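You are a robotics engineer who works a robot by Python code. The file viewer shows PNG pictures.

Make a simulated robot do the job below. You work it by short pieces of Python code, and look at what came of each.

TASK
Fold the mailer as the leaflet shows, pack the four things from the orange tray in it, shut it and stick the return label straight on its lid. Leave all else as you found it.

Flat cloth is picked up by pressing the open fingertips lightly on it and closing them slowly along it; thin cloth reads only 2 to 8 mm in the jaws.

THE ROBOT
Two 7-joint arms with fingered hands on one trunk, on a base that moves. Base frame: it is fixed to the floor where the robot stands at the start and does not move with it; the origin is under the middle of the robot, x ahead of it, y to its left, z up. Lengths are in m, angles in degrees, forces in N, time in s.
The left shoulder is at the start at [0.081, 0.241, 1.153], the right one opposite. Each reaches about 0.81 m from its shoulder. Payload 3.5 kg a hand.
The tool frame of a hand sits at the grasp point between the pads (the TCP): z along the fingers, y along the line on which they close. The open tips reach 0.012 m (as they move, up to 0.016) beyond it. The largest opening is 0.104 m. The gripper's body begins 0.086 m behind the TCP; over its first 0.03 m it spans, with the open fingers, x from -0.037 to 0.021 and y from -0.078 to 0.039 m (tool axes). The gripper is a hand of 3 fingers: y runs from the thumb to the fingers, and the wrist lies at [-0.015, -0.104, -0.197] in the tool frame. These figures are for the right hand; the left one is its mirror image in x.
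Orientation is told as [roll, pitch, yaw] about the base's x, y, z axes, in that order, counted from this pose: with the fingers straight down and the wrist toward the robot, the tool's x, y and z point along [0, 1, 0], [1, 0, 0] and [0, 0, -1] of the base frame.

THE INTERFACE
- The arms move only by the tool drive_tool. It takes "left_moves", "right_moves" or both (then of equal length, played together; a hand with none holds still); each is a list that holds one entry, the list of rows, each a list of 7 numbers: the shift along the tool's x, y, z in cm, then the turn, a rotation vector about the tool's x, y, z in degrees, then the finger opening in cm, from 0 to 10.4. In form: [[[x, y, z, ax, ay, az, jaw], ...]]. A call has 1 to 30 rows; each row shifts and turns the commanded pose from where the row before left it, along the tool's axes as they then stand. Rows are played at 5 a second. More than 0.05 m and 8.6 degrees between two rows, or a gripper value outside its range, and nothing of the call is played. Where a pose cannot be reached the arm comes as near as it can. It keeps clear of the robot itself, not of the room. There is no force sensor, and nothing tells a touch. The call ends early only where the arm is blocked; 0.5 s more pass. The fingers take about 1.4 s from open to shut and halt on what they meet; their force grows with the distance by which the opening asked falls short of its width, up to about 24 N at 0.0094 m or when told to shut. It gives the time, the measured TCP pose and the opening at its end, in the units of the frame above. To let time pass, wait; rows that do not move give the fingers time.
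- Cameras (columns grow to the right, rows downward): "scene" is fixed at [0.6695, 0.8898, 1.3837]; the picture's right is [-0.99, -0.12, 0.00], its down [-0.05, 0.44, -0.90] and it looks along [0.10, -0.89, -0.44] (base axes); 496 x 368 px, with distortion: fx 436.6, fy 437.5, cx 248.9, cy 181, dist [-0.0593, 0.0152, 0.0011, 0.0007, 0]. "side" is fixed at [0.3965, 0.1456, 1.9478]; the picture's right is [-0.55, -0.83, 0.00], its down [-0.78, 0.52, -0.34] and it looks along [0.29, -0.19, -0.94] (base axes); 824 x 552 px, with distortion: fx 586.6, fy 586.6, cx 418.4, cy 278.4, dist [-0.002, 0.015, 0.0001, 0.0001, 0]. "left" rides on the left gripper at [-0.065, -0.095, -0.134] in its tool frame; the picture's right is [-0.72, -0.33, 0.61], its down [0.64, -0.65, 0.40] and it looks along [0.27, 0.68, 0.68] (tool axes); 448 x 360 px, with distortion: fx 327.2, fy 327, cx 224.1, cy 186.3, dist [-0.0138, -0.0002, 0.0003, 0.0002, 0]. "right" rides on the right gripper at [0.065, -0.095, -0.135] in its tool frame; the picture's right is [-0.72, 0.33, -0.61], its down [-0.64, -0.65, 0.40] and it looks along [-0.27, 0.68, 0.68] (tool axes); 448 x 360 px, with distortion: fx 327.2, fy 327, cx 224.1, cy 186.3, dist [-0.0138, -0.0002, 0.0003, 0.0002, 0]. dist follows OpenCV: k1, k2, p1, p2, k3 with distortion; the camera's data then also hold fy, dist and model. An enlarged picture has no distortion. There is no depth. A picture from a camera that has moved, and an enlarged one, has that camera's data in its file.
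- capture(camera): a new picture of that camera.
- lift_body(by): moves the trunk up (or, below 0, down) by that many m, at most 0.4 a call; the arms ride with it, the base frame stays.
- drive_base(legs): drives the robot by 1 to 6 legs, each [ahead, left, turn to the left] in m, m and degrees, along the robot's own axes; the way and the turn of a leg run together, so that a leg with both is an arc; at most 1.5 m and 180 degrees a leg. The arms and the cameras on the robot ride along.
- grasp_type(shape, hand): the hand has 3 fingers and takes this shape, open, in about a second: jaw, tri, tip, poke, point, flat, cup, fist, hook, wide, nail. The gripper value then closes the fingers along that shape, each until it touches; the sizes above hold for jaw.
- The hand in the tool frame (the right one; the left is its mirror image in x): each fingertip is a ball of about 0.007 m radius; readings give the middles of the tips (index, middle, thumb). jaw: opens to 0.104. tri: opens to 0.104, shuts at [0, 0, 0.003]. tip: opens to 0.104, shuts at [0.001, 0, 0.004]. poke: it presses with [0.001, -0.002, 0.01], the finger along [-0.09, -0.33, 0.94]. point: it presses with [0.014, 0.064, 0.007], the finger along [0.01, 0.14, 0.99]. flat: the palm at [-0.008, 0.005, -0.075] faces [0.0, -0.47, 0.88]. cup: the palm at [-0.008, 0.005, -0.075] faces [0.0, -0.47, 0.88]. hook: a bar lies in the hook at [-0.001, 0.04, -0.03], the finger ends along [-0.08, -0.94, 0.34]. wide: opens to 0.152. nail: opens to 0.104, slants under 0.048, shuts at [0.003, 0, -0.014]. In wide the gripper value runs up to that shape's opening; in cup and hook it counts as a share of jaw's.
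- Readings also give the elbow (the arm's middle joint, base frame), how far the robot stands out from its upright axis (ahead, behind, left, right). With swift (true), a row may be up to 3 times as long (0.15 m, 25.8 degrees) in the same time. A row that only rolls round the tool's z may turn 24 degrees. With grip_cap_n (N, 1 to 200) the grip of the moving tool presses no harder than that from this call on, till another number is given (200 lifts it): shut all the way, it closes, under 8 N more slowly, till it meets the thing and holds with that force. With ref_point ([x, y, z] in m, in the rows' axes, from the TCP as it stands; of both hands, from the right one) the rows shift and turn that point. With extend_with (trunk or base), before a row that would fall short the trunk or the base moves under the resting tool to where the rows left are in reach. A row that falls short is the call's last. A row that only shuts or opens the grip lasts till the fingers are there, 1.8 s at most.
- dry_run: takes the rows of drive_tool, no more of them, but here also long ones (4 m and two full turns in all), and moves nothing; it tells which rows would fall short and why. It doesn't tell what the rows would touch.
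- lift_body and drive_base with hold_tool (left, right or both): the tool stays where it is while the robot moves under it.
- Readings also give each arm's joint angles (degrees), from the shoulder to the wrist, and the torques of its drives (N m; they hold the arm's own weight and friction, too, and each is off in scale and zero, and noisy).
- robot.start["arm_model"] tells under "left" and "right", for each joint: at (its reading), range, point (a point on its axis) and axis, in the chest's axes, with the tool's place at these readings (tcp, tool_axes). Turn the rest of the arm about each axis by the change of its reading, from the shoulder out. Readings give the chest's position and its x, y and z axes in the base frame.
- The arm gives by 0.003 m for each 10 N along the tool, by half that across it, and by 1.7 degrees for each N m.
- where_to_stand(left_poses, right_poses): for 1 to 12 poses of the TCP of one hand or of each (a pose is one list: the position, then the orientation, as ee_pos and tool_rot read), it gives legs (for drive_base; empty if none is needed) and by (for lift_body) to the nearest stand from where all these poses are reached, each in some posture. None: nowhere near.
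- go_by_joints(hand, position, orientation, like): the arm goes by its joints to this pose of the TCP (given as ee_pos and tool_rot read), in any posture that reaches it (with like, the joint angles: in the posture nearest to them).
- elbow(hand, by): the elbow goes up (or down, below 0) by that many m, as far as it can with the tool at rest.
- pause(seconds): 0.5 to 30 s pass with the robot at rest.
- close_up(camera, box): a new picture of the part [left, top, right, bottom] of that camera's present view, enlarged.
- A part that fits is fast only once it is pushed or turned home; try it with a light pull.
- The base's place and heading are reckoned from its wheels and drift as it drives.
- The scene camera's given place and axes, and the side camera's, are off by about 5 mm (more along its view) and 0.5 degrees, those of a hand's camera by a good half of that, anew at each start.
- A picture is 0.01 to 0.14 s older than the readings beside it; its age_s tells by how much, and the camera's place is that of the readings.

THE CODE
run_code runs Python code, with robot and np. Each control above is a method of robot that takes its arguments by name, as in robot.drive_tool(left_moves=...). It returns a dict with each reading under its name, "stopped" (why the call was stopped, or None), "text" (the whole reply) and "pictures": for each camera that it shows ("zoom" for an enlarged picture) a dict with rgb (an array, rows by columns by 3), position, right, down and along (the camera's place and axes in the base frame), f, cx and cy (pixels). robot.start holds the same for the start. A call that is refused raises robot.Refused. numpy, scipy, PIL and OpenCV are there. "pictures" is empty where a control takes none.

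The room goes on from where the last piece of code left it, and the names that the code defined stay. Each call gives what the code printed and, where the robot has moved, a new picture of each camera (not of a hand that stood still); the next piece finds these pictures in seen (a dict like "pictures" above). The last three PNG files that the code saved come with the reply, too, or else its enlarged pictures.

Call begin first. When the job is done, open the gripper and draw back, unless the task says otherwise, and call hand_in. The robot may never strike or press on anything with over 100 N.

Request:
begin()

```text
The code runs in /workdir/runs/start0.
time_s: 0.0
left_ee_pos: [0.5215, -0.0344, 1.2276]
left_tool_rot: [0.0, 0.0, 0.1]
left_finger_gap: 0.1039
left_shape: jaw
left_fingertips: [[-0.0055, 0.0575, 0.0033], [0.0112, 0.0587, 0.0038], [-0.0003, -0.0592, 0.0019]]
left_joint angles: [116.5, -4.1, -54.4, 71.2, 55.7, -115.2, 60.9]
left_joint torques: [13.38, 1.62, 4.5, -1.08, -0.59, 0.43, 0.09]
left_elbow: [0.3607, 0.1954, 1.2542]
right_ee_pos: [0.392, -0.4104, 1.1415]
right_tool_rot: [0.0, -0.1, -0.1]
right_finger_gap: 0.1036
right_shape: jaw
right_fingertips: [[0.0065, 0.058, 0.0024], [-0.0115, 0.0594, 0.0047], [0.0005, -0.0586, 0.0019]]
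right_joint angles: [19.1, 88.3, 33.4, 121.8, 91.7, -95.6, 31.0]
right_joint torques: [5.53, 14.53, 3.36, -1.85, -0.36, 0.66, 0.06]
right_elbow: [0.1028, -0.5405, 1.1654]
trunk travel left (down, up): [-0.25, 0.504]
robot x, y, heading: [-0.0015, 0.0018, 0.0]
stands out: [0.598, 0.24, 0.301, 0.607]
chest position: [0.0618, -0.0004, 1.1567]
chest axes: [[0.9853, 0.0, -0.1709], [0.0, 1.0, 0.0], [0.1709, 0.0, 0.9853]]
at 0 s; pictures: scene, right, left, side
```

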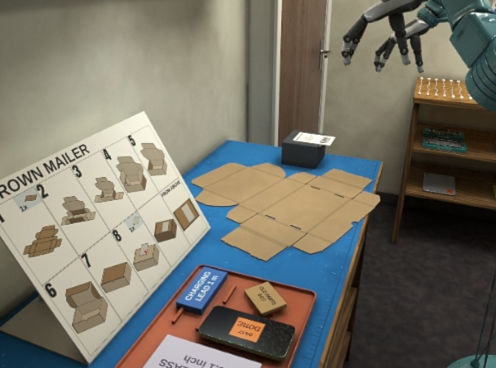

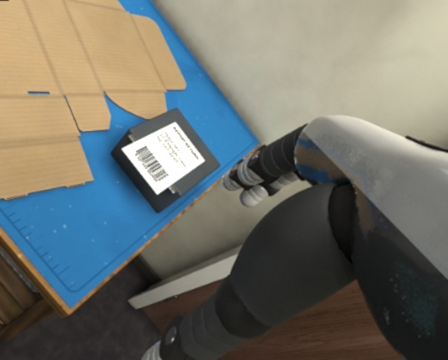

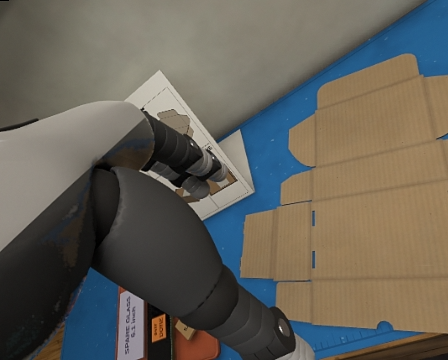

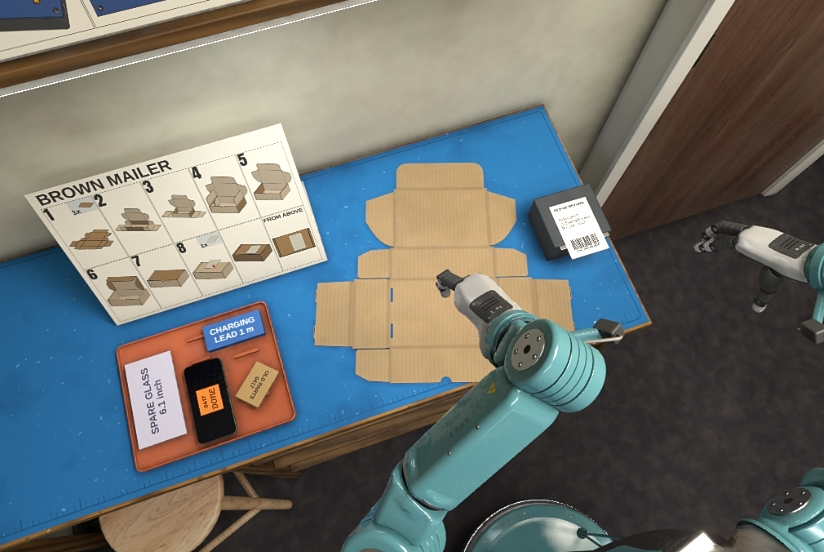

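```python
from PIL import Image
import cv2
def save(p,name):
    Image.fromarray(p['rgb'] if isinstance(p,dict) else p).save(name)
r=robot.close_up(camera='side',box=[20,115,340,330]); save(r['pictures']['zoom'],'a.png'); print(r['text'])
r=robot.close_up(camera='scene',box=[0,105,220,368]); save(r['pictures']['zoom'],'b.png')
r=robot.close_up(camera='side',box=[300,140,660,400]); save(r['pictures']['zoom'],'c.png')
print(robot.start.keys()); print(robot.start['arm_model'])
print({k:v for k,v in robot.start['pictures']['side'].items() if k!='rgb'})
```

```text
2.55 times; it has an f, cx and cy of its own
dict_keys(['stopped', 'text', 'time_s', 'left_ee_pos', 'left_tool_rot', 'left_finger_gap', 'left_shape', 'left_fingertips', 'left_joint angles', 'left_joint torques', 'left_elbow', 'right_ee_pos', 'right_tool_rot', 'right_finger_gap', 'right_shape', 'right_fingertips', 'right_joint angles', 'right_joint torques', 'right_elbow', 'trunk travel left (down, up)', 'robot x, y, heading', 'stands out', 'chest position', 'chest axes', 'pictures', 'arm_model'])
{'left': {'at': [116.55, -4.13, -54.39, 71.22, 55.74, -115.17, 60.89], 'range': [[-66.0, 170.0], [-23.0, 147.0], [-147.0, 147.0], [2.0, 144.0], [-164.0, 164.0], [-115.0, 115.0], [-172.0, 172.0]], 'point': [[0.02, 0.1735, 0.0], [0.02, 0.2405, 0.0], [0.1007, 0.234, 0.0403], [0.2801, 0.1955, 0.1487], [0.3065, 0.1306, 0.2107], [0.3049, -0.0191, 0.3266], [0.345, -0.0191, 0.2889]], 'axis': [[0.0, -1.0, 0.0], [-0.4469, 0.0, 0.8946], [-0.8923, 0.072, -0.4457], [0.3258, -0.5808, -0.746], [0.0087, 0.7909, -0.6119], [-0.5979, -0.4864, -0.6371], [-0.7291, -0.0002, 0.6844]], 'slides': [False, False, False, False, False, False, False], 'tcp': [0.4414, -0.0342, 0.15], 'tool_axes': [[0.0, 1.0, 0.0002], [0.9854, 0.0, 0.1704], [0.1704, 0.0002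, -0.9854]]}, 'right': {'at': [19.12, 88.29, 33.39, 121.82, 91.69, -95.62, 30.97], 'range': [[-66.0, 170.0], [-23.0, 147.0], [-147.0, 147.0], [2.0, 144.0], [-164.0, 164.0], [-115.0, 115.0], [-172.0, 172.0]], 'point': [[0.02, -0.1735, 0.0], [0.02, -0.2405, 0.0], [0.0209, -0.331, -0.0026], [0.0404, -0.5425, 0.0143], [0.0955, -0.5214, 0.087], [0.1925, -0.4243, 0.2174], [0.2326, -0.4243, 0.1798]], 'axis': [[0.0, -1.0, 0.0], [-0.9448, 0.0, -0.3276], [0.0098, -0.9996, -0.0283], [-0.7933, -0.025, 0.6083], [0.5121, 0.513, 0.6889], [0.3524, -0.8569, 0.3761], [0.7294, -0.0003, -0.6841]], 'slides': [False, False, False, False, False, False, False], 'tcp': [0.3291, -0.4093, 0.0409], 'tool_axes': [[-0.0004, 1.0, -0.0009], [0.9853, 0.0006, 0.1709], [0.1709, -0.0008, -0.9853]]}}
{'position': array([0.3965, 0.1456, 1.9478]), 'right': array([-0.5519, -0.8339,  0.    ]), 'down': array([-0.7828,  0.5181, -0.3446]), 'along': array([ 0.2874, -0.1902, -0.9388]), 'f': 586.6, 'cx': 418.4, 'cy': 278.4, 'fy': 586.6, 'dist': array([-0.002 ,  0.015 ,  0.0001,  0.0001,  0.    ]), 'model': 'radial', 'age_s': 0.055}
at 0 s; pictures: a.png, b.png, c.png
```

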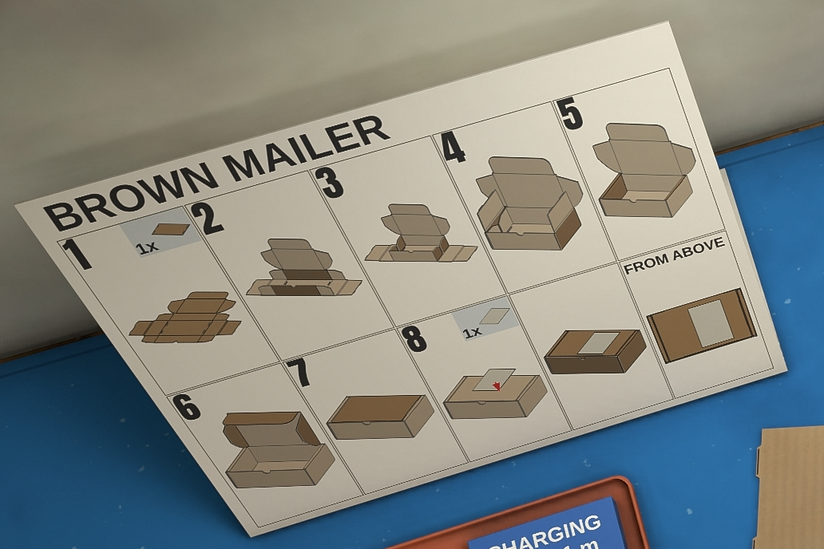

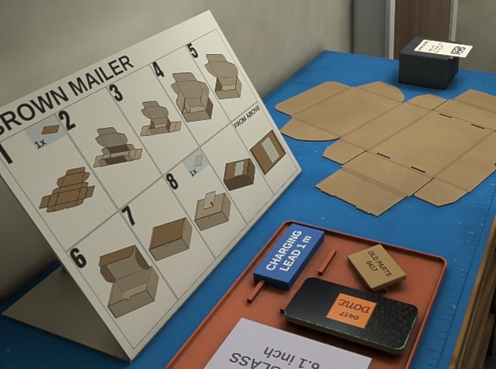

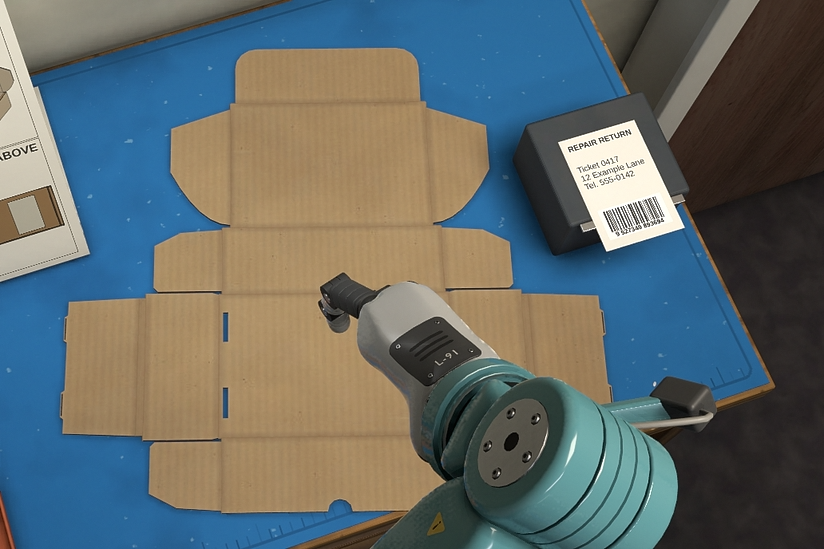

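```python
r=robot.close_up(camera='side',box=[55,170,220,270]); save(r['pictures']['zoom'],'a.png'); print(r['text'])
r=robot.close_up(camera='side',box=[180,140,320,235]); save(r['pictures']['zoom'],'b.png')
r=robot.close_up(camera='side',box=[80,230,245,330]); save(r['pictures']['zoom'],'c.png')
```

```text
5.01 times; it has an f, cx and cy of its own
at 0 s; pictures: a.png, b.png, c.png
```

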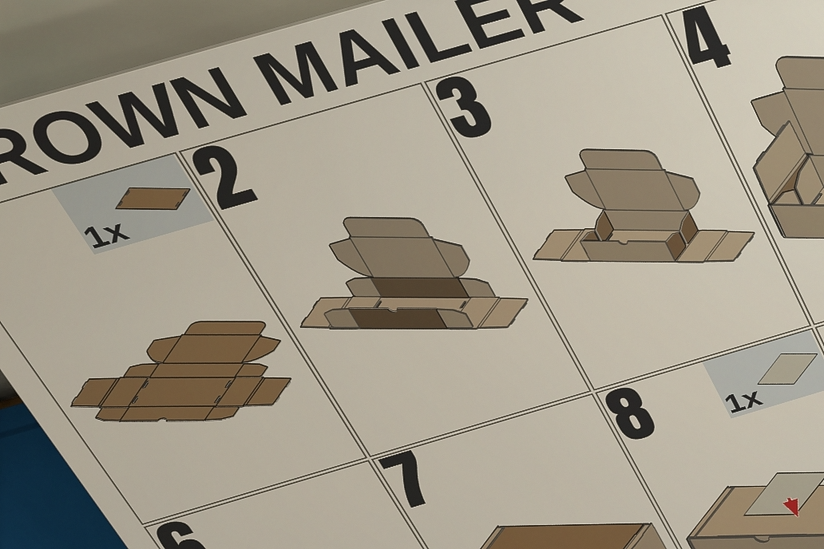

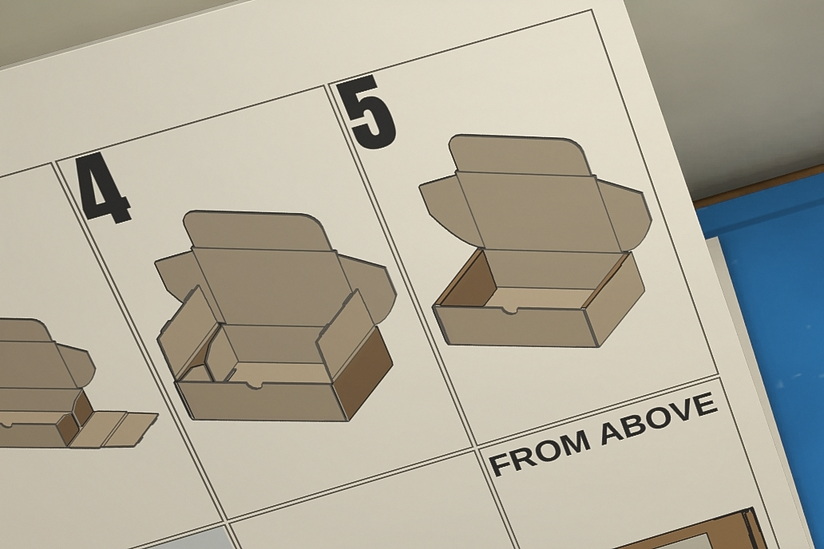

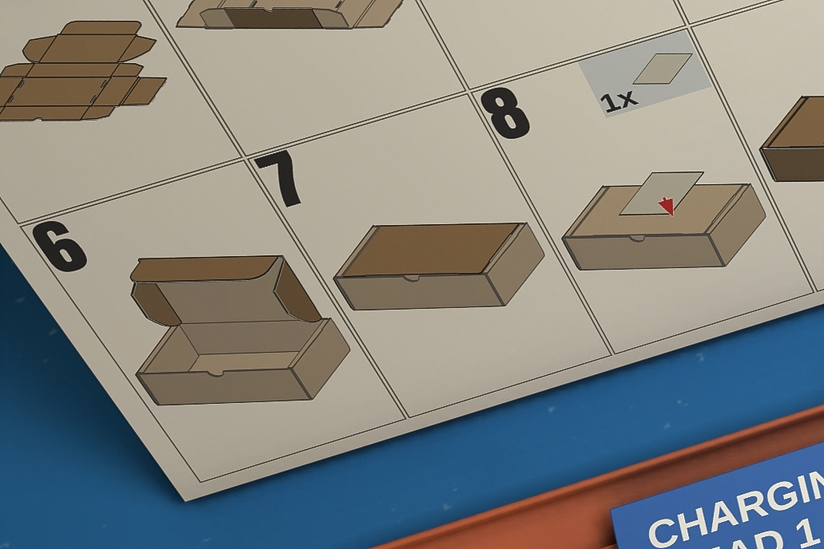

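```python
r=robot.close_up(camera='side',box=[185,195,325,290]); save(r['pictures']['zoom'],'a.png'); print(r['text'])
r=robot.close_up(camera='side',box=[90,295,330,475]); save(r['pictures']['zoom'],'b.png')
r=robot.close_up(camera='scene',box=[180,115,390,270]); save(r['pictures']['zoom'],'c.png')
```

```text
5.78 times; it has an f, cx and cy of its own
at 0 s; pictures: a.png, b.png, c.png
```

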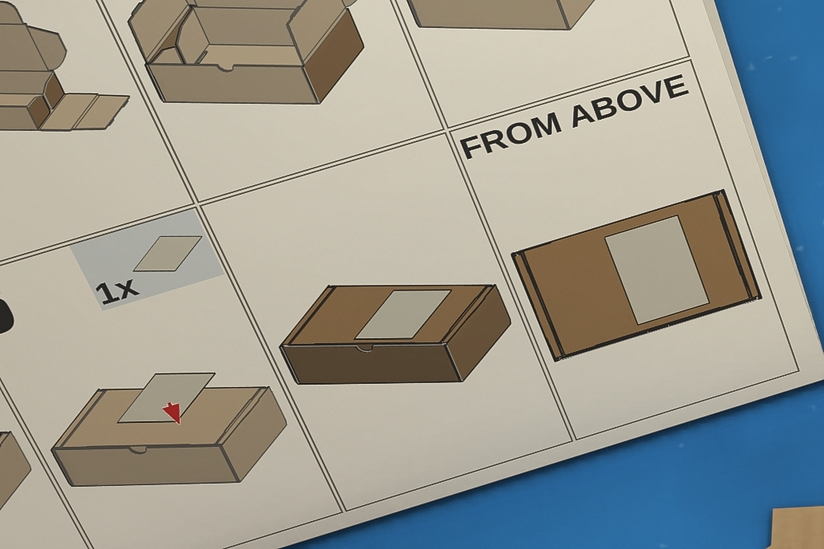

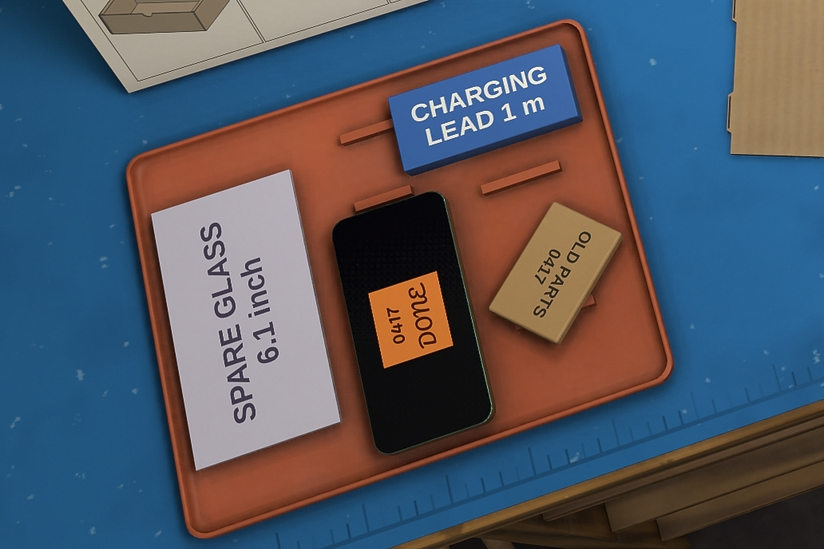

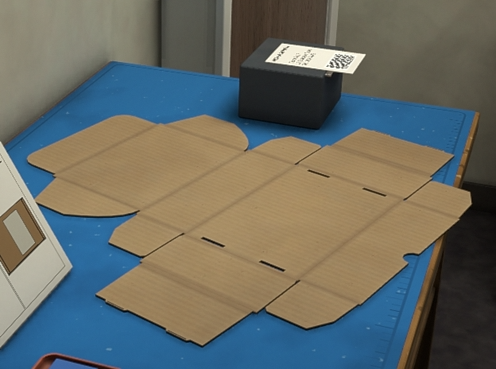

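```python
import numpy as np
from scipy.spatial.transform import Rotation as Rot
np.set_printoptions(precision=4,suppress=True,linewidth=150)
def Kd(p):
    K=np.array([[p['f'],0,p['cx']],[0,p.get('fy',p['f']),p['cy']],[0,0,1.]])
    d=np.array(p.get('dist',np.zeros(5)),float) if p.get('dist',None) is not None else np.zeros(5)
    return K,d
def Rc(p):
    return np.array([p['right'],p['down'],p['along']],float)
def ray(p,uv):
    K,d=Kd(p)
    n=cv2.undistortPoints(np.array(uv,float).reshape(-1,1,2),K,d).reshape(-1,2)
    v=np.c_[n,np.ones(len(n))]@Rc(p)
    return np.array(p['position'],float),v/np.linalg.norm(v,axis=1,keepdims=True)
def onz(p,uv,z):
    o,v=ray(p,uv); t=(z-o[2])/v[:,2]
    P=o+v*t[:,None]
    return P[0] if np.ndim(uv)==1 else P
def proj(p,P):
    K,d=Kd(p); P=np.array(P,float).reshape(-1,3)
    c=(P-np.array(p['position']))@Rc(p).T
    uv,_=cv2.projectPoints(c,np.zeros(3),np.zeros(3),K,d)
    return uv.reshape(-1,2)
def tri(*obs):
    A=np.zeros((3,3));b=np.zeros(3);L=[]
    for p,uv in obs:
        o,v=ray(p,uv);v=v[0];M=np.eye(3)-np.outer(v,v);A+=M;b+=M@o;L.append((M,o))
    X=np.linalg.solve(A,b)
    return X,[round(float(np.linalg.norm(M@(X-o))),4) for M,o in L]
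def zoom(cam,box,name=None):
    p=robot.close_up(camera=cam,box=[int(b) for b in box])['pictures']['zoom']
    if name: save(p,name)
    return p
zs=zoom('side',[300,140,660,400]); zc=zoom('scene',[180,115,390,270])
S0=robot.start['pictures']
for a,b in [((68,302),(97,294)),((63,433),(204,346)),((226,326),(213,242)),((226,402),(272,266)),((149,494),(307,329)),((341,503),(411,257)),((599,296),(363,128)),((171,128),(36,201)),((487,125),(206,115)),((154,245),(109,243)),((607,251),(364,55)),((683,228),(354,73)),((558,142),(283,43))]:
    print(a,b,*tri((zs,a),(zc,b)))
```

```text
(68, 302) (97, 294) [0.8284 0.097  0.8519] [0.006, 0.006]
(63, 433) (204, 346) [0.7227 0.1643 0.8505] [0.0057, 0.0057]
(226, 326) (213, 242) [ 0.7276 -0.0138  0.8495] [0.0058, 0.0058]
(226, 402) (272, 266) [0.6664 0.0257 0.8494] [0.0053, 0.0053]
(149, 494) (307, 329) [0.6333 0.1285 0.8498] [0.005, 0.005]
(341, 503) (411, 257) [ 0.5308 -0.0089  0.8485] [0.0069, 0.0069]
(599, 296) (363, 128) [ 0.5587 -0.3236  0.8468] [0.0064, 0.0064]
(171, 128) (36, 201) [ 0.929  -0.08    0.8504] [0.008, 0.008]
(487, 125) (206, 115) [ 0.7614 -0.3441  0.8466] [0.0071, 0.0071]
(154, 245) (109, 243) [ 0.8336 -0.0007  0.8494] [0.0065, 0.0065]
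(607, 251) (364, 55) [ 0.5692 -0.3101  0.9509] [0.0087, 0.0087]
(683, 228) (354, 73) [ 0.5655 -0.4155  0.8849] [0.0034, 0.0034]
(558, 142) (283, 43) [ 0.671  -0.3368  0.9547] [0.0123, 0.0123]
at 0 s; pictures: 011_zoom.png, 012_zoom.png
```

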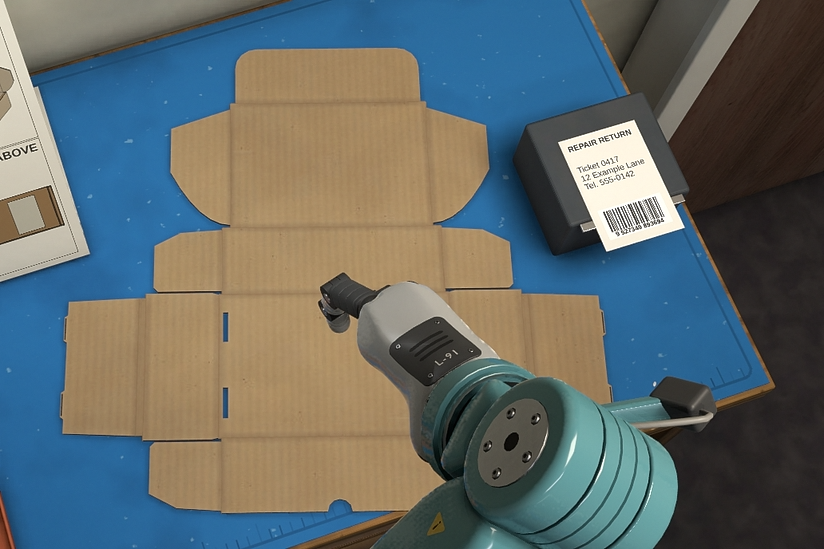

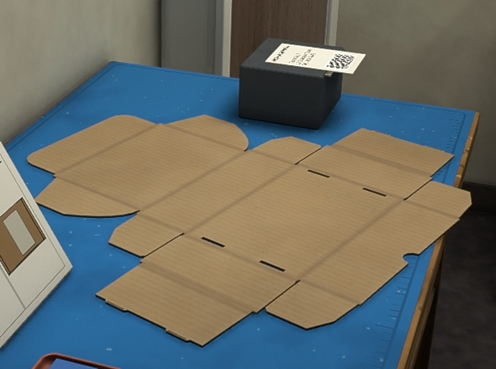

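```python
def rect(p,z,x0,x1,y0,y1,res=0.001,grid=0.1,name=None):
    xs=np.arange(x1,x0,-res); ys=np.arange(y1,y0,-res)
    X,Y=np.meshgrid(xs,ys,indexing='ij')
    uv=proj(p,np.c_[X.ravel(),Y.ravel(),np.full(X.size,z)]).reshape(X.shape+(2,)).astype(np.float32)
    im=cv2.remap(p['rgb'],uv[...,0],uv[...,1],cv2.INTER_CUBIC).copy()
    if grid:
        for x in np.arange(np.ceil(x0/grid)*grid,x1,grid):
            r=int(round((x1-x)/res)); cv2.line(im,(0,r),(im.shape[1],r),(255,255,0),1); cv2.putText(im,'%.2f'%x,(2,r-2),0,0.4,(255,255,255),1)
        for y in np.arange(np.ceil(y0/grid)*grid,y1,grid):
            c=int(round((y1-y)/res)); cv2.line(im,(c,0),(c,im.shape[0]),(255,255,0),1); cv2.putText(im,'%.2f'%y,(c+2,12),0,0.4,(255,255,255),1)
    if name: save(im,name)
    return im
rect(S0['side'],0.85,0.2,1.4,-0.7,0.9,0.0015,name='a.png')
print(onz(zs,[(774,387),(330,535),(575,0),(240,25)],0.85))
```

```text
[[ 0.406  -0.4024  0.85  ]
 [ 0.5194  0.0135  0.85  ]
 [ 0.8337 -0.5069  0.85  ]
 [ 0.9996 -0.2021  0.85  ]]
at 0 s; pictures: a.png
```

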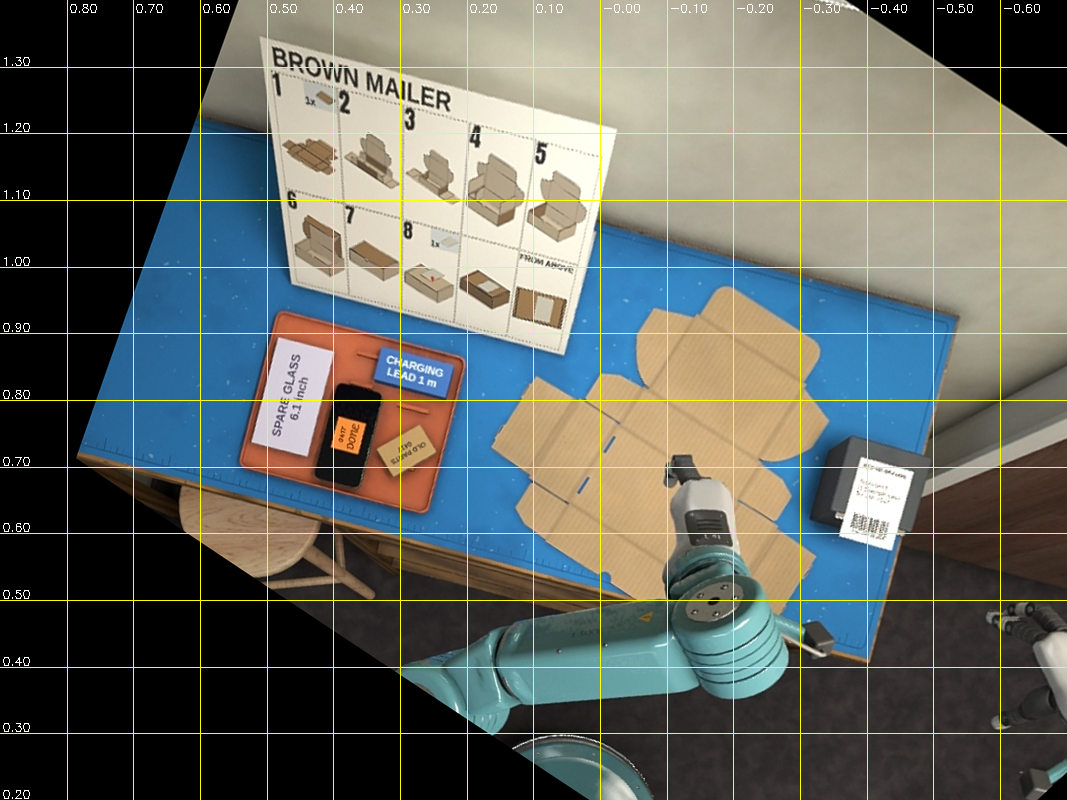

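```python
from scipy.spatial.transform import Slerp
R0=np.array([[0,1,0],[1,0,0],[0,0,-1.]]).T
def RPY(r,p,y): return Rot.from_euler('xyz',[r,p,y],degrees=True).as_matrix()@R0
def toRPY(R): return Rot.from_matrix(R@R0.T).as_euler('xyz',degrees=True)
def Rax(ax,deg):
    ax=np.array(ax,float); return Rot.from_rotvec(ax/np.linalg.norm(ax)*np.radians(deg)).as_matrix()
ST={'last':robot.start}
CMD={}
def meas(h):
    r=ST['last']; return np.array(r[h+'_ee_pos'],float),RPY(*r[h+'_tool_rot'])
def sync(h,jaw=None):
    p,R=meas(h); CMD[h]=[p,R,CMD[h][2] if (h in CMD and jaw is None) else (jaw if jaw is not None else 10.4)]
for h in('left','right'): sync(h,10.4)
def upd(r):
    if 'left_ee_pos' in r: ST['last']=r
    return r
def mkrows(h,wps,step,astep,counts=None):
    p,R,j=CMD[h]; rows=[]; cs=[]; poses=[]
    for i,w in enumerate(wps):
        p1=p if w[0] is None else np.array(w[0],float); R1=R if (len(w)<2 or w[1] is None) else w[1]; j1=j if (len(w)<3 or w[2] is None) else w[2]
        rv=Rot.from_matrix(R.T@R1).as_rotvec()
        n=max(1,int(np.ceil(np.linalg.norm(p1-p)/step-1e-6)),int(np.ceil(np.degrees(np.linalg.norm(rv))/astep-1e-6)))
        if counts is not None: n=counts[i]
        cs.append(n); Rk=R.copy(); d=(p1-p)/n; dR=Rot.from_rotvec(rv/n).as_matrix()
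        for k in range(n):
            jj=j+(j1-j)*(k+1)/n
            rows.append([float(v) for v in list(Rk.T@d*100)+list(np.degrees(rv/n))+[jj]]); Rk=Rk@dR
            poses.append([p+d*(k+1),Rk.copy(),jj])
        p,R,j=p1,R1,j1
    return rows,cs,poses
def rep(h):
    r=ST['last']; p,R=meas(h)
    print(h,'pos',p,'rpy',r[h+'_tool_rot'],'gap',r[h+'_finger_gap'],'err mm',((p-CMD[h][0])*1000).round(1),'deg %.1f'%np.degrees(Rot.from_matrix(R@CMD[h][1].T).magnitude()),'q',r[h+'_joint angles'])
def go(L=None,Rr=None,step=0.03,astep=7,quiet=False,**kw):
    W={h:w for h,w in(('left',L),('right',Rr)) if w is not None}
    M={h:mkrows(h,w,step,astep) for h,w in W.items()}
    if len(W)==2:
        if len(L)==len(Rr):
            cs=[max(a,b) for a,b in zip(M['left'][1],M['right'][1])]
            M={h:mkrows(h,w,step,astep,cs) for h,w in W.items()}
        else:
            n=max(len(m[0]) for m in M.values())
            for h,m in M.items():
                while len(m[0])<n: m[0].append([0,0,0,0,0,0,m[0][-1][6]]); m[2].append(m[2][-1])
    n=len(list(M.values())[0][0])
    for i in range(0,n,30):
        r=upd(robot.drive_tool(**{h+'_moves':[M[h][0][i:i+30]] for h in W},**kw))
        for h in W: CMD[h]=list(M[h][2][min(i+30,n)-1])
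        if r['stopped']:
            print('STOPPED',r['stopped']); print(r['text'][:600])
            for h in W: rep(h); sync(h)
            return r
    if not quiet:
        for h in W: rep(h)
    return r
def dry(h,wps):
    rows,_,_=mkrows(h,wps,10,170)
    r=robot.dry_run(**{h+'_moves':[rows]}); return r['text']
r=go(L=[([0.45,0.30,1.2],RPY(0,0,0))]); print(r['text'])
```

```text
left pos [0.4506 0.2999 1.2012] rpy [0.0, 0.0, 0.0] gap 0.1039 err mm [ 0.6 -0.1  1.2] deg 0.0 q [126.5, 63.7, -69.7, 112.7, 90.0, -101.8, 48.1]
time_s: 3.0
left_ee_pos: [0.4506, 0.2999, 1.2012]
left_tool_rot: [0.0, 0.0, 0.0]
left_finger_gap: 0.1039
left_shape: jaw
left_fingertips: [[-0.0055, 0.0575, 0.0033], [0.0112, 0.0587, 0.0038], [-0.0003, -0.0592, 0.0019]]
left_joint angles: [126.5, 63.7, -69.7, 112.7, 90.0, -101.8, 48.1]
left_joint torques: [8.74, -2.6, 4.55, -3.48, -0.57, 0.42, 0.05]
left_elbow: [0.2193, 0.5031, 1.2338]
right_ee_pos: [0.3922, -0.4107, 1.1413]
right_tool_rot: [0.0, -0.1, -0.1]
right_finger_gap: 0.1036
right_shape: jaw
right_fingertips: [[0.0065, 0.058, 0.0024], [-0.0115, 0.0594, 0.0047], [0.0005, -0.0586, 0.0019]]
right_joint angles: [19.3, 88.5, 33.5, 121.7, 91.9, -95.7, 31.0]
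right_joint torques: [5.39, 14.82, 3.18, -1.33, -0.34, 0.68, 0.07]
right_elbow: [0.1028, -0.5405, 1.1654]
left joints allow a turn about the tool's z of: [110.0, -120.0]
trunk travel left (down, up): [-0.25, 0.504]
robot x, y, heading: [-0.0015, 0.0018, 0.0]
stands out: [0.527, 0.24, 0.569, 0.607]
chest position: [0.0621, 0.0001, 1.1537]
chest axes: [[0.985, 0.0, -0.1724], [0.0001, 1.0, 0.0003], [0.1724, -0.0003, 0.985]]
at 3 s; pictures: scene, left, side
```

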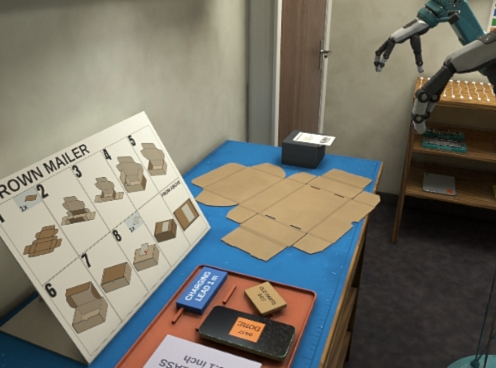

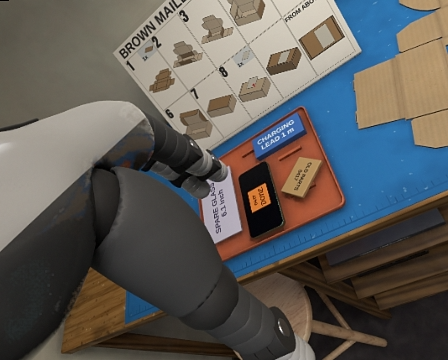

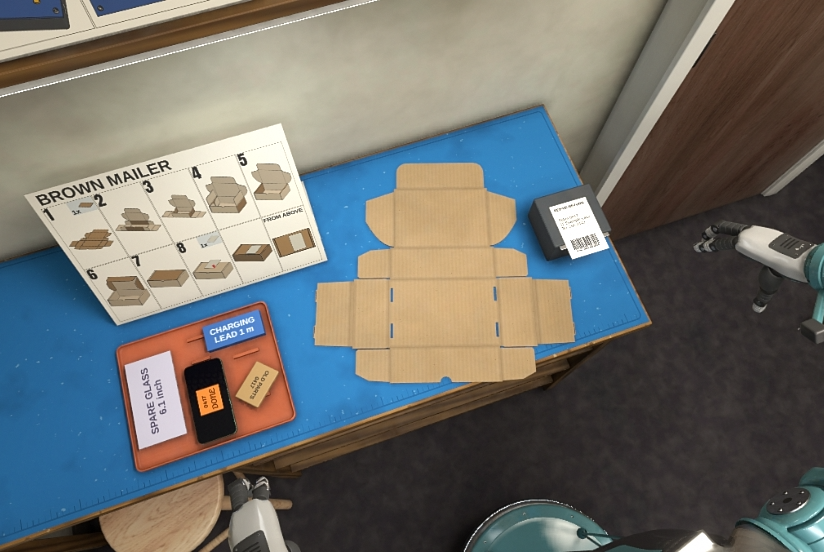

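```python
zs=zoom('side',[295,150,595,395],'a.png')
def rectf(p,z,o,yaw,u0,u1,v0,v1,res=0.0005,grid=0.05,name=None):
    # frame: u = ahead (yaw), v = left
    us=np.arange(u1,u0,-res); vs=np.arange(v1,v0,-res)
    U,V=np.meshgrid(us,vs,indexing='ij'); c,s=np.cos(np.radians(yaw)),np.sin(np.radians(yaw))
    P=np.c_[o[0]+c*U.ravel()-s*V.ravel(),o[1]+s*U.ravel()+c*V.ravel(),np.full(U.size,z)]
    uv=proj(p,P).reshape(U.shape+(2,)).astype(np.float32)
    im=cv2.remap(p['rgb'],uv[...,0],uv[...,1],cv2.INTER_CUBIC).copy()
    if grid:
        for x in np.arange(np.ceil(u0/grid)*grid,u1,grid):
            r=int(round((u1-x)/res)); cv2.putText(im,'%.2f'%x,(2,r-2),0,0.4,(255,255,255),1)
            for y in np.arange(np.ceil(v0/grid)*grid,v1,grid):
                cc=int(round((v1-y)/res)); cv2.drawMarker(im,(cc,r),(255,255,0),cv2.MARKER_CROSS,7,1)
        for y in np.arange(np.ceil(v0/grid)*grid,v1,grid):
            cc=int(round((v1-y)/res)); cv2.putText(im,'%.2f'%y,(cc+2,12),0,0.4,(255,255,255),1)
    if name: save(im,name)
    return im
s=seen['side']
sl=onz(s,[(391.5,295),(391.5,330),(495.5,294),(497.5,329)],0.85); print(sl, sl.mean(0))
d=(sl[0]+sl[1]-sl[2]-sl[3])/2; print(np.linalg.norm(d),np.degrees(np.arctan2(-d[0],d[1])))
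rectf(zs,0.85,sl.mean(0),np.degrees(np.arctan2(-d[0],d[1])),-0.16,0.35,-0.28,0.28,name='b.png');
zoom('scene',[185,150,385,270],'c.png');
```

```text
[[ 0.7328 -0.0133  0.85  ]
 [ 0.6727  0.0251  0.85  ]
 [ 0.6212 -0.1856  0.85  ]
 [ 0.5614 -0.1468  0.85  ]] [ 0.647  -0.0802  0.85  ]
0.2050436528799069 -32.92764961366058
at 3 s; pictures: a.png, b.png, c.png
```

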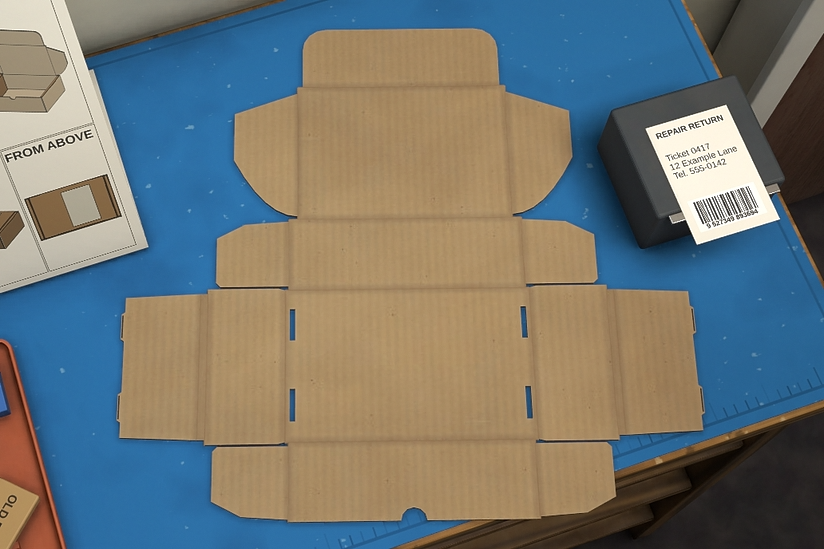

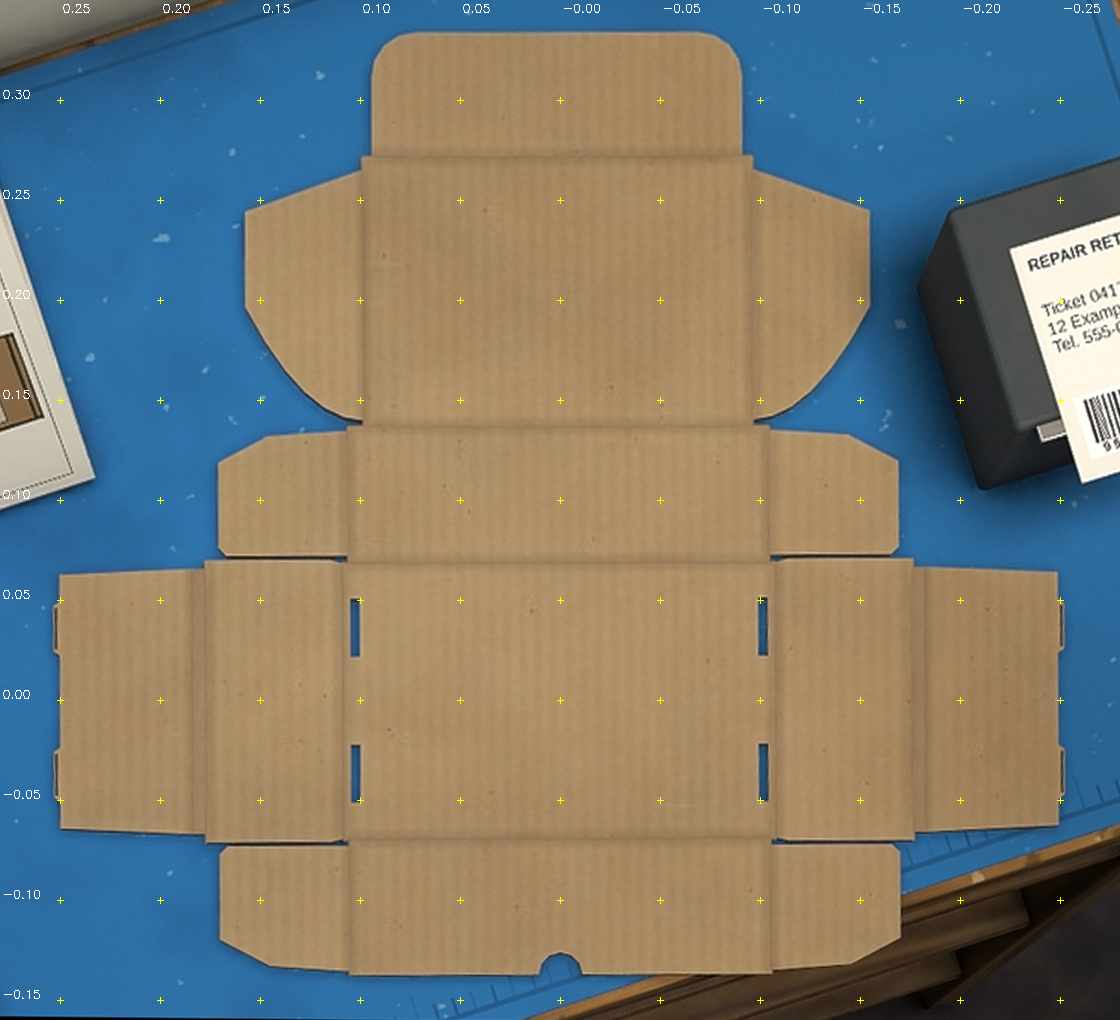

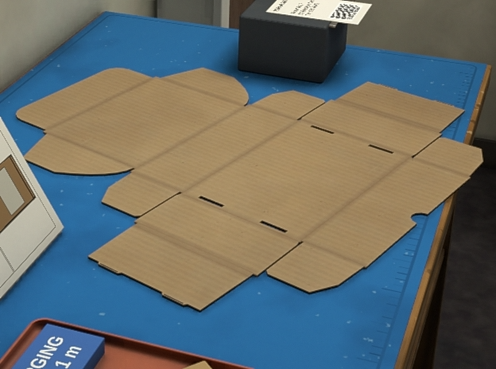

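```python
go(L=[([0.62,0.35,1.12],RPY(0,0,0))])
ims=[]
def handshot(h='left',cam='scene',w=75,off=(0,0,0)):
    p,R=meas(h); uv=proj(S0[cam],p+R@np.array([0,-0.02,-0.07])+off)[0]
    return zoom(cam,[uv[0]-w*1.348,uv[1]-w,uv[0]+w*1.348,uv[1]+w])
def annotate(p,h,txt):
    im=p['rgb'].copy(); P,R=meas(h)
    for t in ST['last'][h+'_fingertips']:
        uv=proj(p,P+R@np.array(t))[0]; cv2.circle(im,(int(uv[0]),int(uv[1])),2,(255,0,0),-1)
    uv=proj(p,P)[0]; cv2.drawMarker(im,(int(uv[0]),int(uv[1])),(0,255,0),cv2.MARKER_CROSS,8,1)
    cv2.putText(im,txt,(5,20),0,0.7,(255,255,0),2); return im
for sh,jaws in [('jaw',[10.4,0]),('nail',[3,0]),('tip',[0]),('poke',[None]),('point',[None]),('flat',[None]),('hook',[None])]:
    upd(robot.grasp_type(shape=sh,hand='left')); CMD['left'][2]=10.4
    for j in jaws:
        if j is not None: go(L=[(None,None,j)],quiet=True)
        print(sh,j,ST['last']['left_fingertips'],ST['last']['left_finger_gap'],meas('left')[0])
        ims.append(annotate(handshot(),'left',sh+' '+str(j)))
def tile(ims,nc):
    while len(ims)%nc: ims=ims+[np.zeros_like(ims[0])]
    H,W=ims[0].shape[:2]; ims=[cv2.resize(i,(W,H)) for i in ims]
    return np.vstack([np.hstack(ims[i:i+nc]) for i in range(0,len(ims),nc)])
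save(tile(ims,3),'a.png')
```

```text
left pos [0.6199 0.3513 1.122 ] rpy [0.0, 0.1, 0.1] gap 0.1039 err mm [-0.1  1.3  2. ] deg 0.1 q [114.2, 52.5, -78.1, 79.3, 77.7, -81.2, 26.3]
jaw 10.4 [[-0.0055, 0.0575, 0.0033], [0.0112, 0.0587, 0.0038], [-0.0003, -0.0592, 0.0019]] 0.1039 [0.6215 0.35   1.1207]
jaw 0 [[-0.0068, 0.0043, 0.0053], [0.0106, 0.0033, 0.0036], [-0.0003, -0.0073, 0.0045]] 0.0001 [0.6215 0.35   1.1207]
nail 3 [[-0.0023, 0.022, -0.0136], [0.009, -0.0045, -0.0473], [-0.0007, -0.0231, -0.0147]] 0.0301 [0.6215 0.35   1.1207]
nail 0 [[-0.0034, 0.0054, -0.0132], [0.009, -0.0045, -0.0473], [-0.0018, -0.0067, -0.0141]] 0.0001 [0.6215 0.35   1.1207]
tip 0 [[-0.0021, 0.003, 0.0047], [0.0087, -0.0037, -0.0472], [0.0005, -0.0081, 0.002]] 0.0 [0.6215 0.35   1.1207]
poke None [[-0.002, 0.0066, 0.0034], [0.0091, -0.0024, -0.0412], [-0.0107, 0.0021, -0.0375]] 0.0 [0.6215 0.35   1.1207]
point None [[-0.0121, 0.0633, 0.0004], [0.0097, -0.008, -0.0507], [-0.0199, 0.0337, -0.0281]] 0.0 [0.6215 0.35   1.1207]
flat None [[-0.0117, 0.0916, -0.0175], [0.0116, 0.0973, -0.0107], [-0.0412, 0.0554, -0.0478]] 0.0 [0.6215 0.35   1.1207]
hook None [[-0.0078, 0.0341, -0.0171], [0.0091, 0.0413, -0.0078], [-0.0491, 0.0504, -0.0431]] 0.0398 [0.6215 0.35   1.1207]
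at 26 s; pictures: scene, left, side, a.png
```

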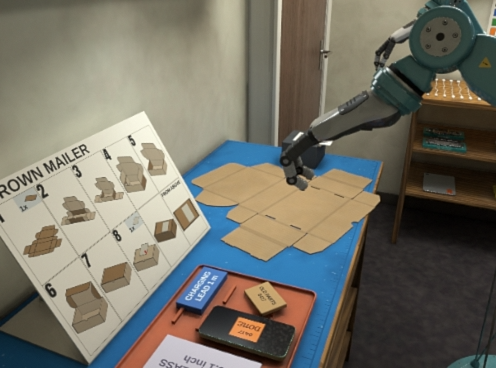

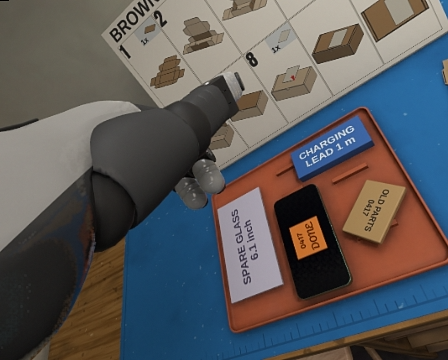

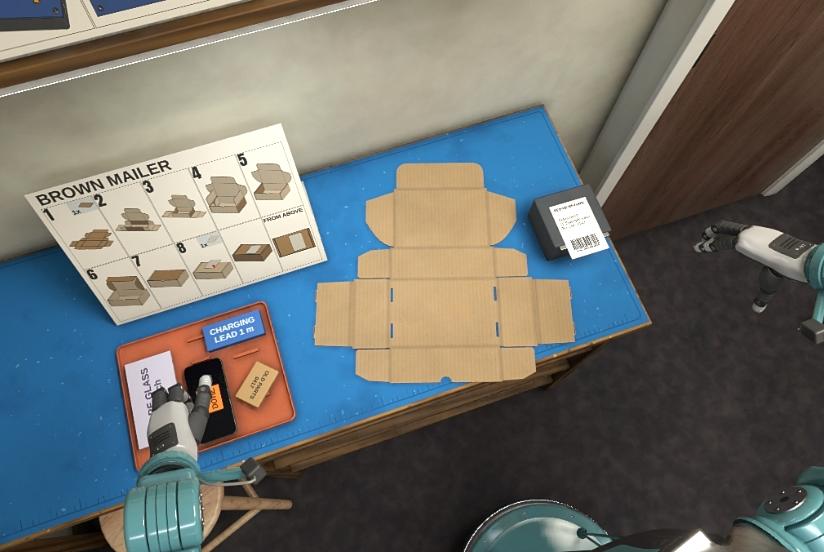

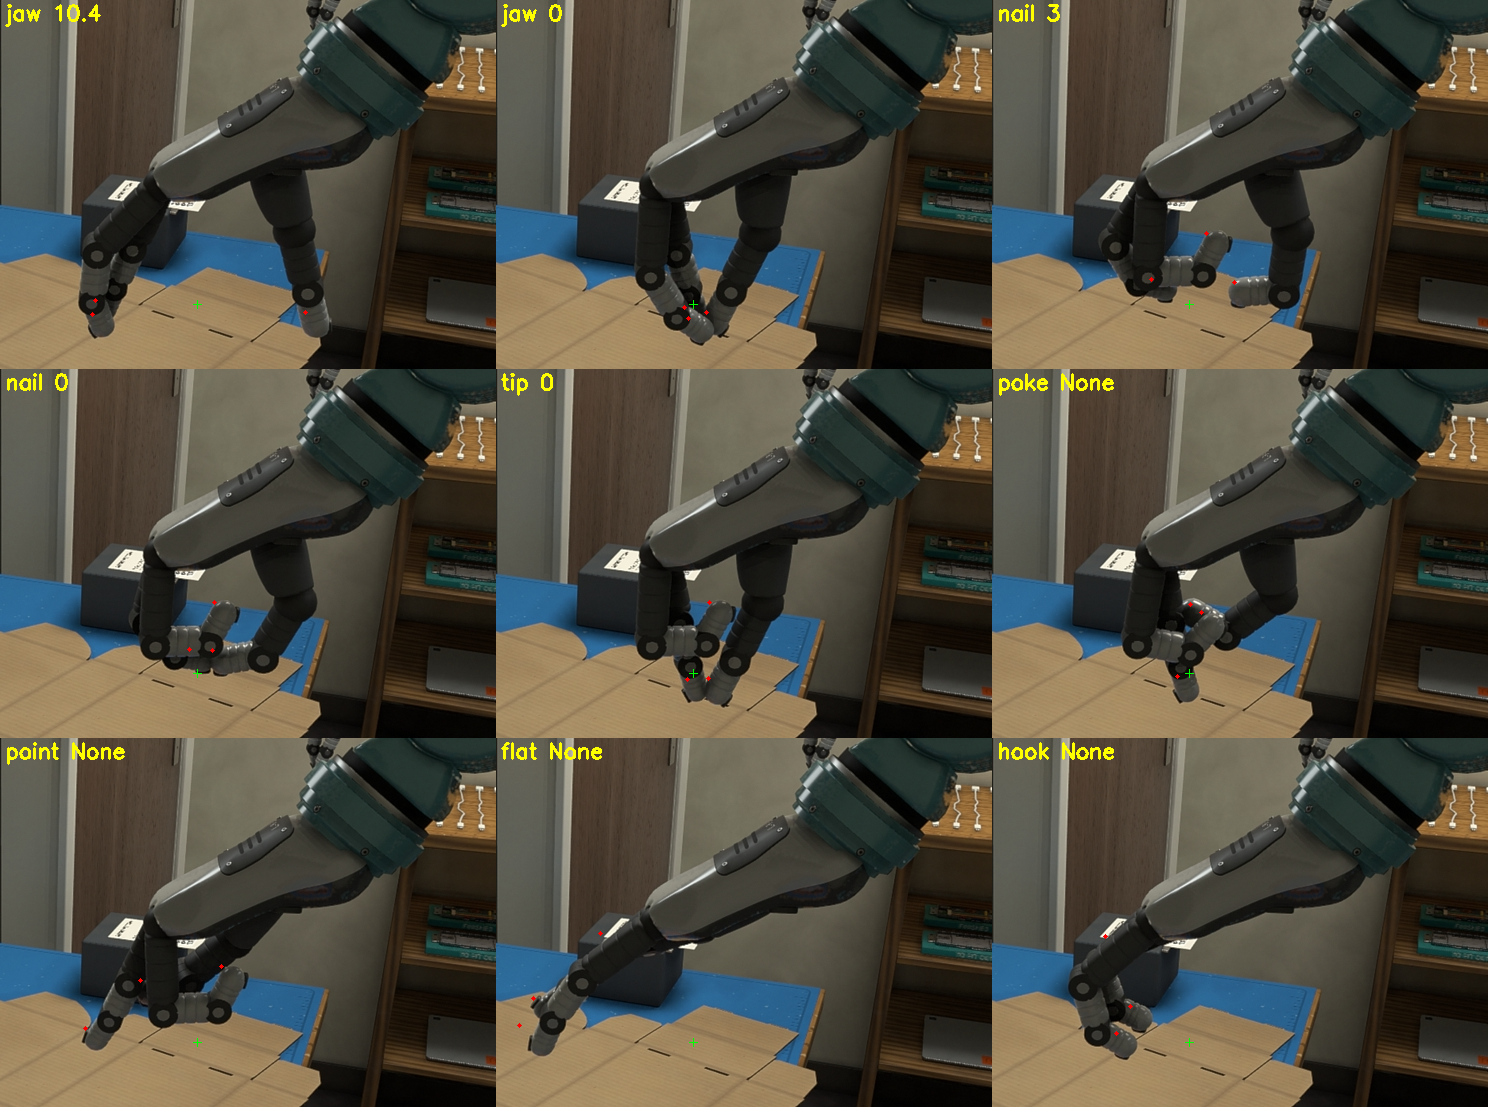

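```python
s=seen['side']
print('stool foot',onz(s,(291,505),0.0),'seat',onz(s,[(222,490),(205,545)],0.62),'base rim',onz(s,[(465,545),(530,500),(600,525)],0.25))
upd(robot.grasp_type(shape='jaw',hand='left')); CMD['left'][2]=10.4
go(L=[([0.45,0.30,1.14],RPY(0,0,0))],Rr=[([0.45,-0.30,1.14],RPY(0,0,0))])
r=upd(robot.lift_body(by=0.12)); print(r['text'])
r=upd(robot.drive_base(legs=[[0.15,0.235,0],[0,0,-33]])); print(r['text'])
sync('left');sync('right')
```

```text
stool foot [0.5872 0.4926 0.    ] seat [[0.6337 0.49   0.62  ]
 [0.5573 0.5676 0.62  ]] base rim [[ 0.2228  0.113   0.25  ]
 [ 0.2167 -0.0976  0.25  ]
 [ 0.0641 -0.2156  0.25  ]]
left pos [0.4516 0.3002 1.1408] rpy [0.1, -0.1, 0.1] gap 0.1031 err mm [1.6 0.2 0.8] deg 0.2 q [119.9, 69.5, -71.4, 121.7, 86.1, -95.1, 51.0]
right pos [ 0.452  -0.2984  1.137 ] rpy [-0.1, 0.0, -0.1] gap 0.1036 err mm [ 2.   1.6 -3. ] deg 0.1 q [0.5, 120.4, 34.9, 122.0, 100.0, -66.4, 50.0]
time_s: 30.8
left_ee_pos: [0.4514, 0.3014, 1.26]
left_tool_rot: [-0.1, 0.2, 0.0]
left_finger_gap: 0.1031
left_shape: jaw
left_fingertips: [[-0.0059, 0.0571, 0.0027], [0.0104, 0.059, 0.0045], [0.0001, -0.0594, 0.002]]
left_joint angles: [90.4, 59.1, -44.2, 114.9, 75.3, -106.0, 45.6]
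left_joint torques: [10.31, 0.3, 5.06, -2.34, -0.43, 0.46, 0.07]
left_elbow: [0.2217, 0.4889, 1.2773]
right_ee_pos: [0.4504, -0.2985, 1.2577]
right_tool_rot: [-0.1, -0.2, 0.0]
right_finger_gap: 0.1036
right_shape: jaw
right_fingertips: [[0.0065, 0.058, 0.0024], [-0.0115, 0.0594, 0.0047], [0.0005, -0.0586, 0.0019]]
right_joint angles: [-6.3, 128.6, 28.8, 115.8, 103.8, -57.2, 46.5]
right_joint torques: [9.2, 8.56, 3.36, -5.57, -0.33, 0.48, 0.03]
right_elbow: [0.1097, -0.4657, 1.4599]
trunk travel left (down, up): [-0.364, 0.39]
robot x, y, heading: [-0.0015, 0.0018, 0.0]
stands out: [0.527, 0.24, 0.565, 0.546]
chest position: [0.0289, -0.0001, 1.2704]
chest axes: [[0.9967, 0.0, -0.0815], [0.0, 1.0, 0.0], [0.0815, 0.0, 0.9967]]
time_s: 34.4
left_ee_pos: [0.6919, 0.2377, 1.2611]
left_tool_rot: [-0.1, 0.2, -33.4]
left_finger_gap: 0.1031
left_shape: jaw
left_fingertips: [[-0.0059, 0.0571, 0.0027], [0.0104, 0.059, 0.0045], [0.0001, -0.0594, 0.002]]
left_joint angles: [90.4, 59.1, -44.3, 114.9, 75.3, -105.9, 45.6]
left_joint torques: [9.2, 1.1, 5.07, -1.68, -0.47, 0.65, 0.1]
left_elbow: [0.6027, 0.5253, 1.2749]
right_ee_pos: [0.3621, -0.2616, 1.2585]
right_tool_rot: [0.1, -0.1, -33.3]
right_finger_gap: 0.1036
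right_shape: jaw
right_fingertips: [[0.0065, 0.058, 0.0024], [-0.0115, 0.0594, 0.0047], [0.0005, -0.0586, 0.0019]]
right_joint angles: [-6.3, 128.7, 28.9, 115.8, 103.9, -57.1, 46.5]
right_joint torques: [8.41, 9.95, 2.97, -5.4, -0.37, 0.51, 0.08]
right_elbow: [-0.0144, -0.214, 1.4618]
trunk travel left (down, up): [-0.365, 0.389]
robot x, y, heading: [0.1485, 0.2341, -33.3]
stands out: [0.528, 0.24, 0.565, 0.545]
chest position: [0.1736, 0.2192, 1.2712]
chest axes: [[0.8323, -0.5483, -0.0812], [0.5501, 0.8351, -0.0002], [0.068, -0.0445, 0.9967]]
at 34 s; pictures: scene, right, left, side
```

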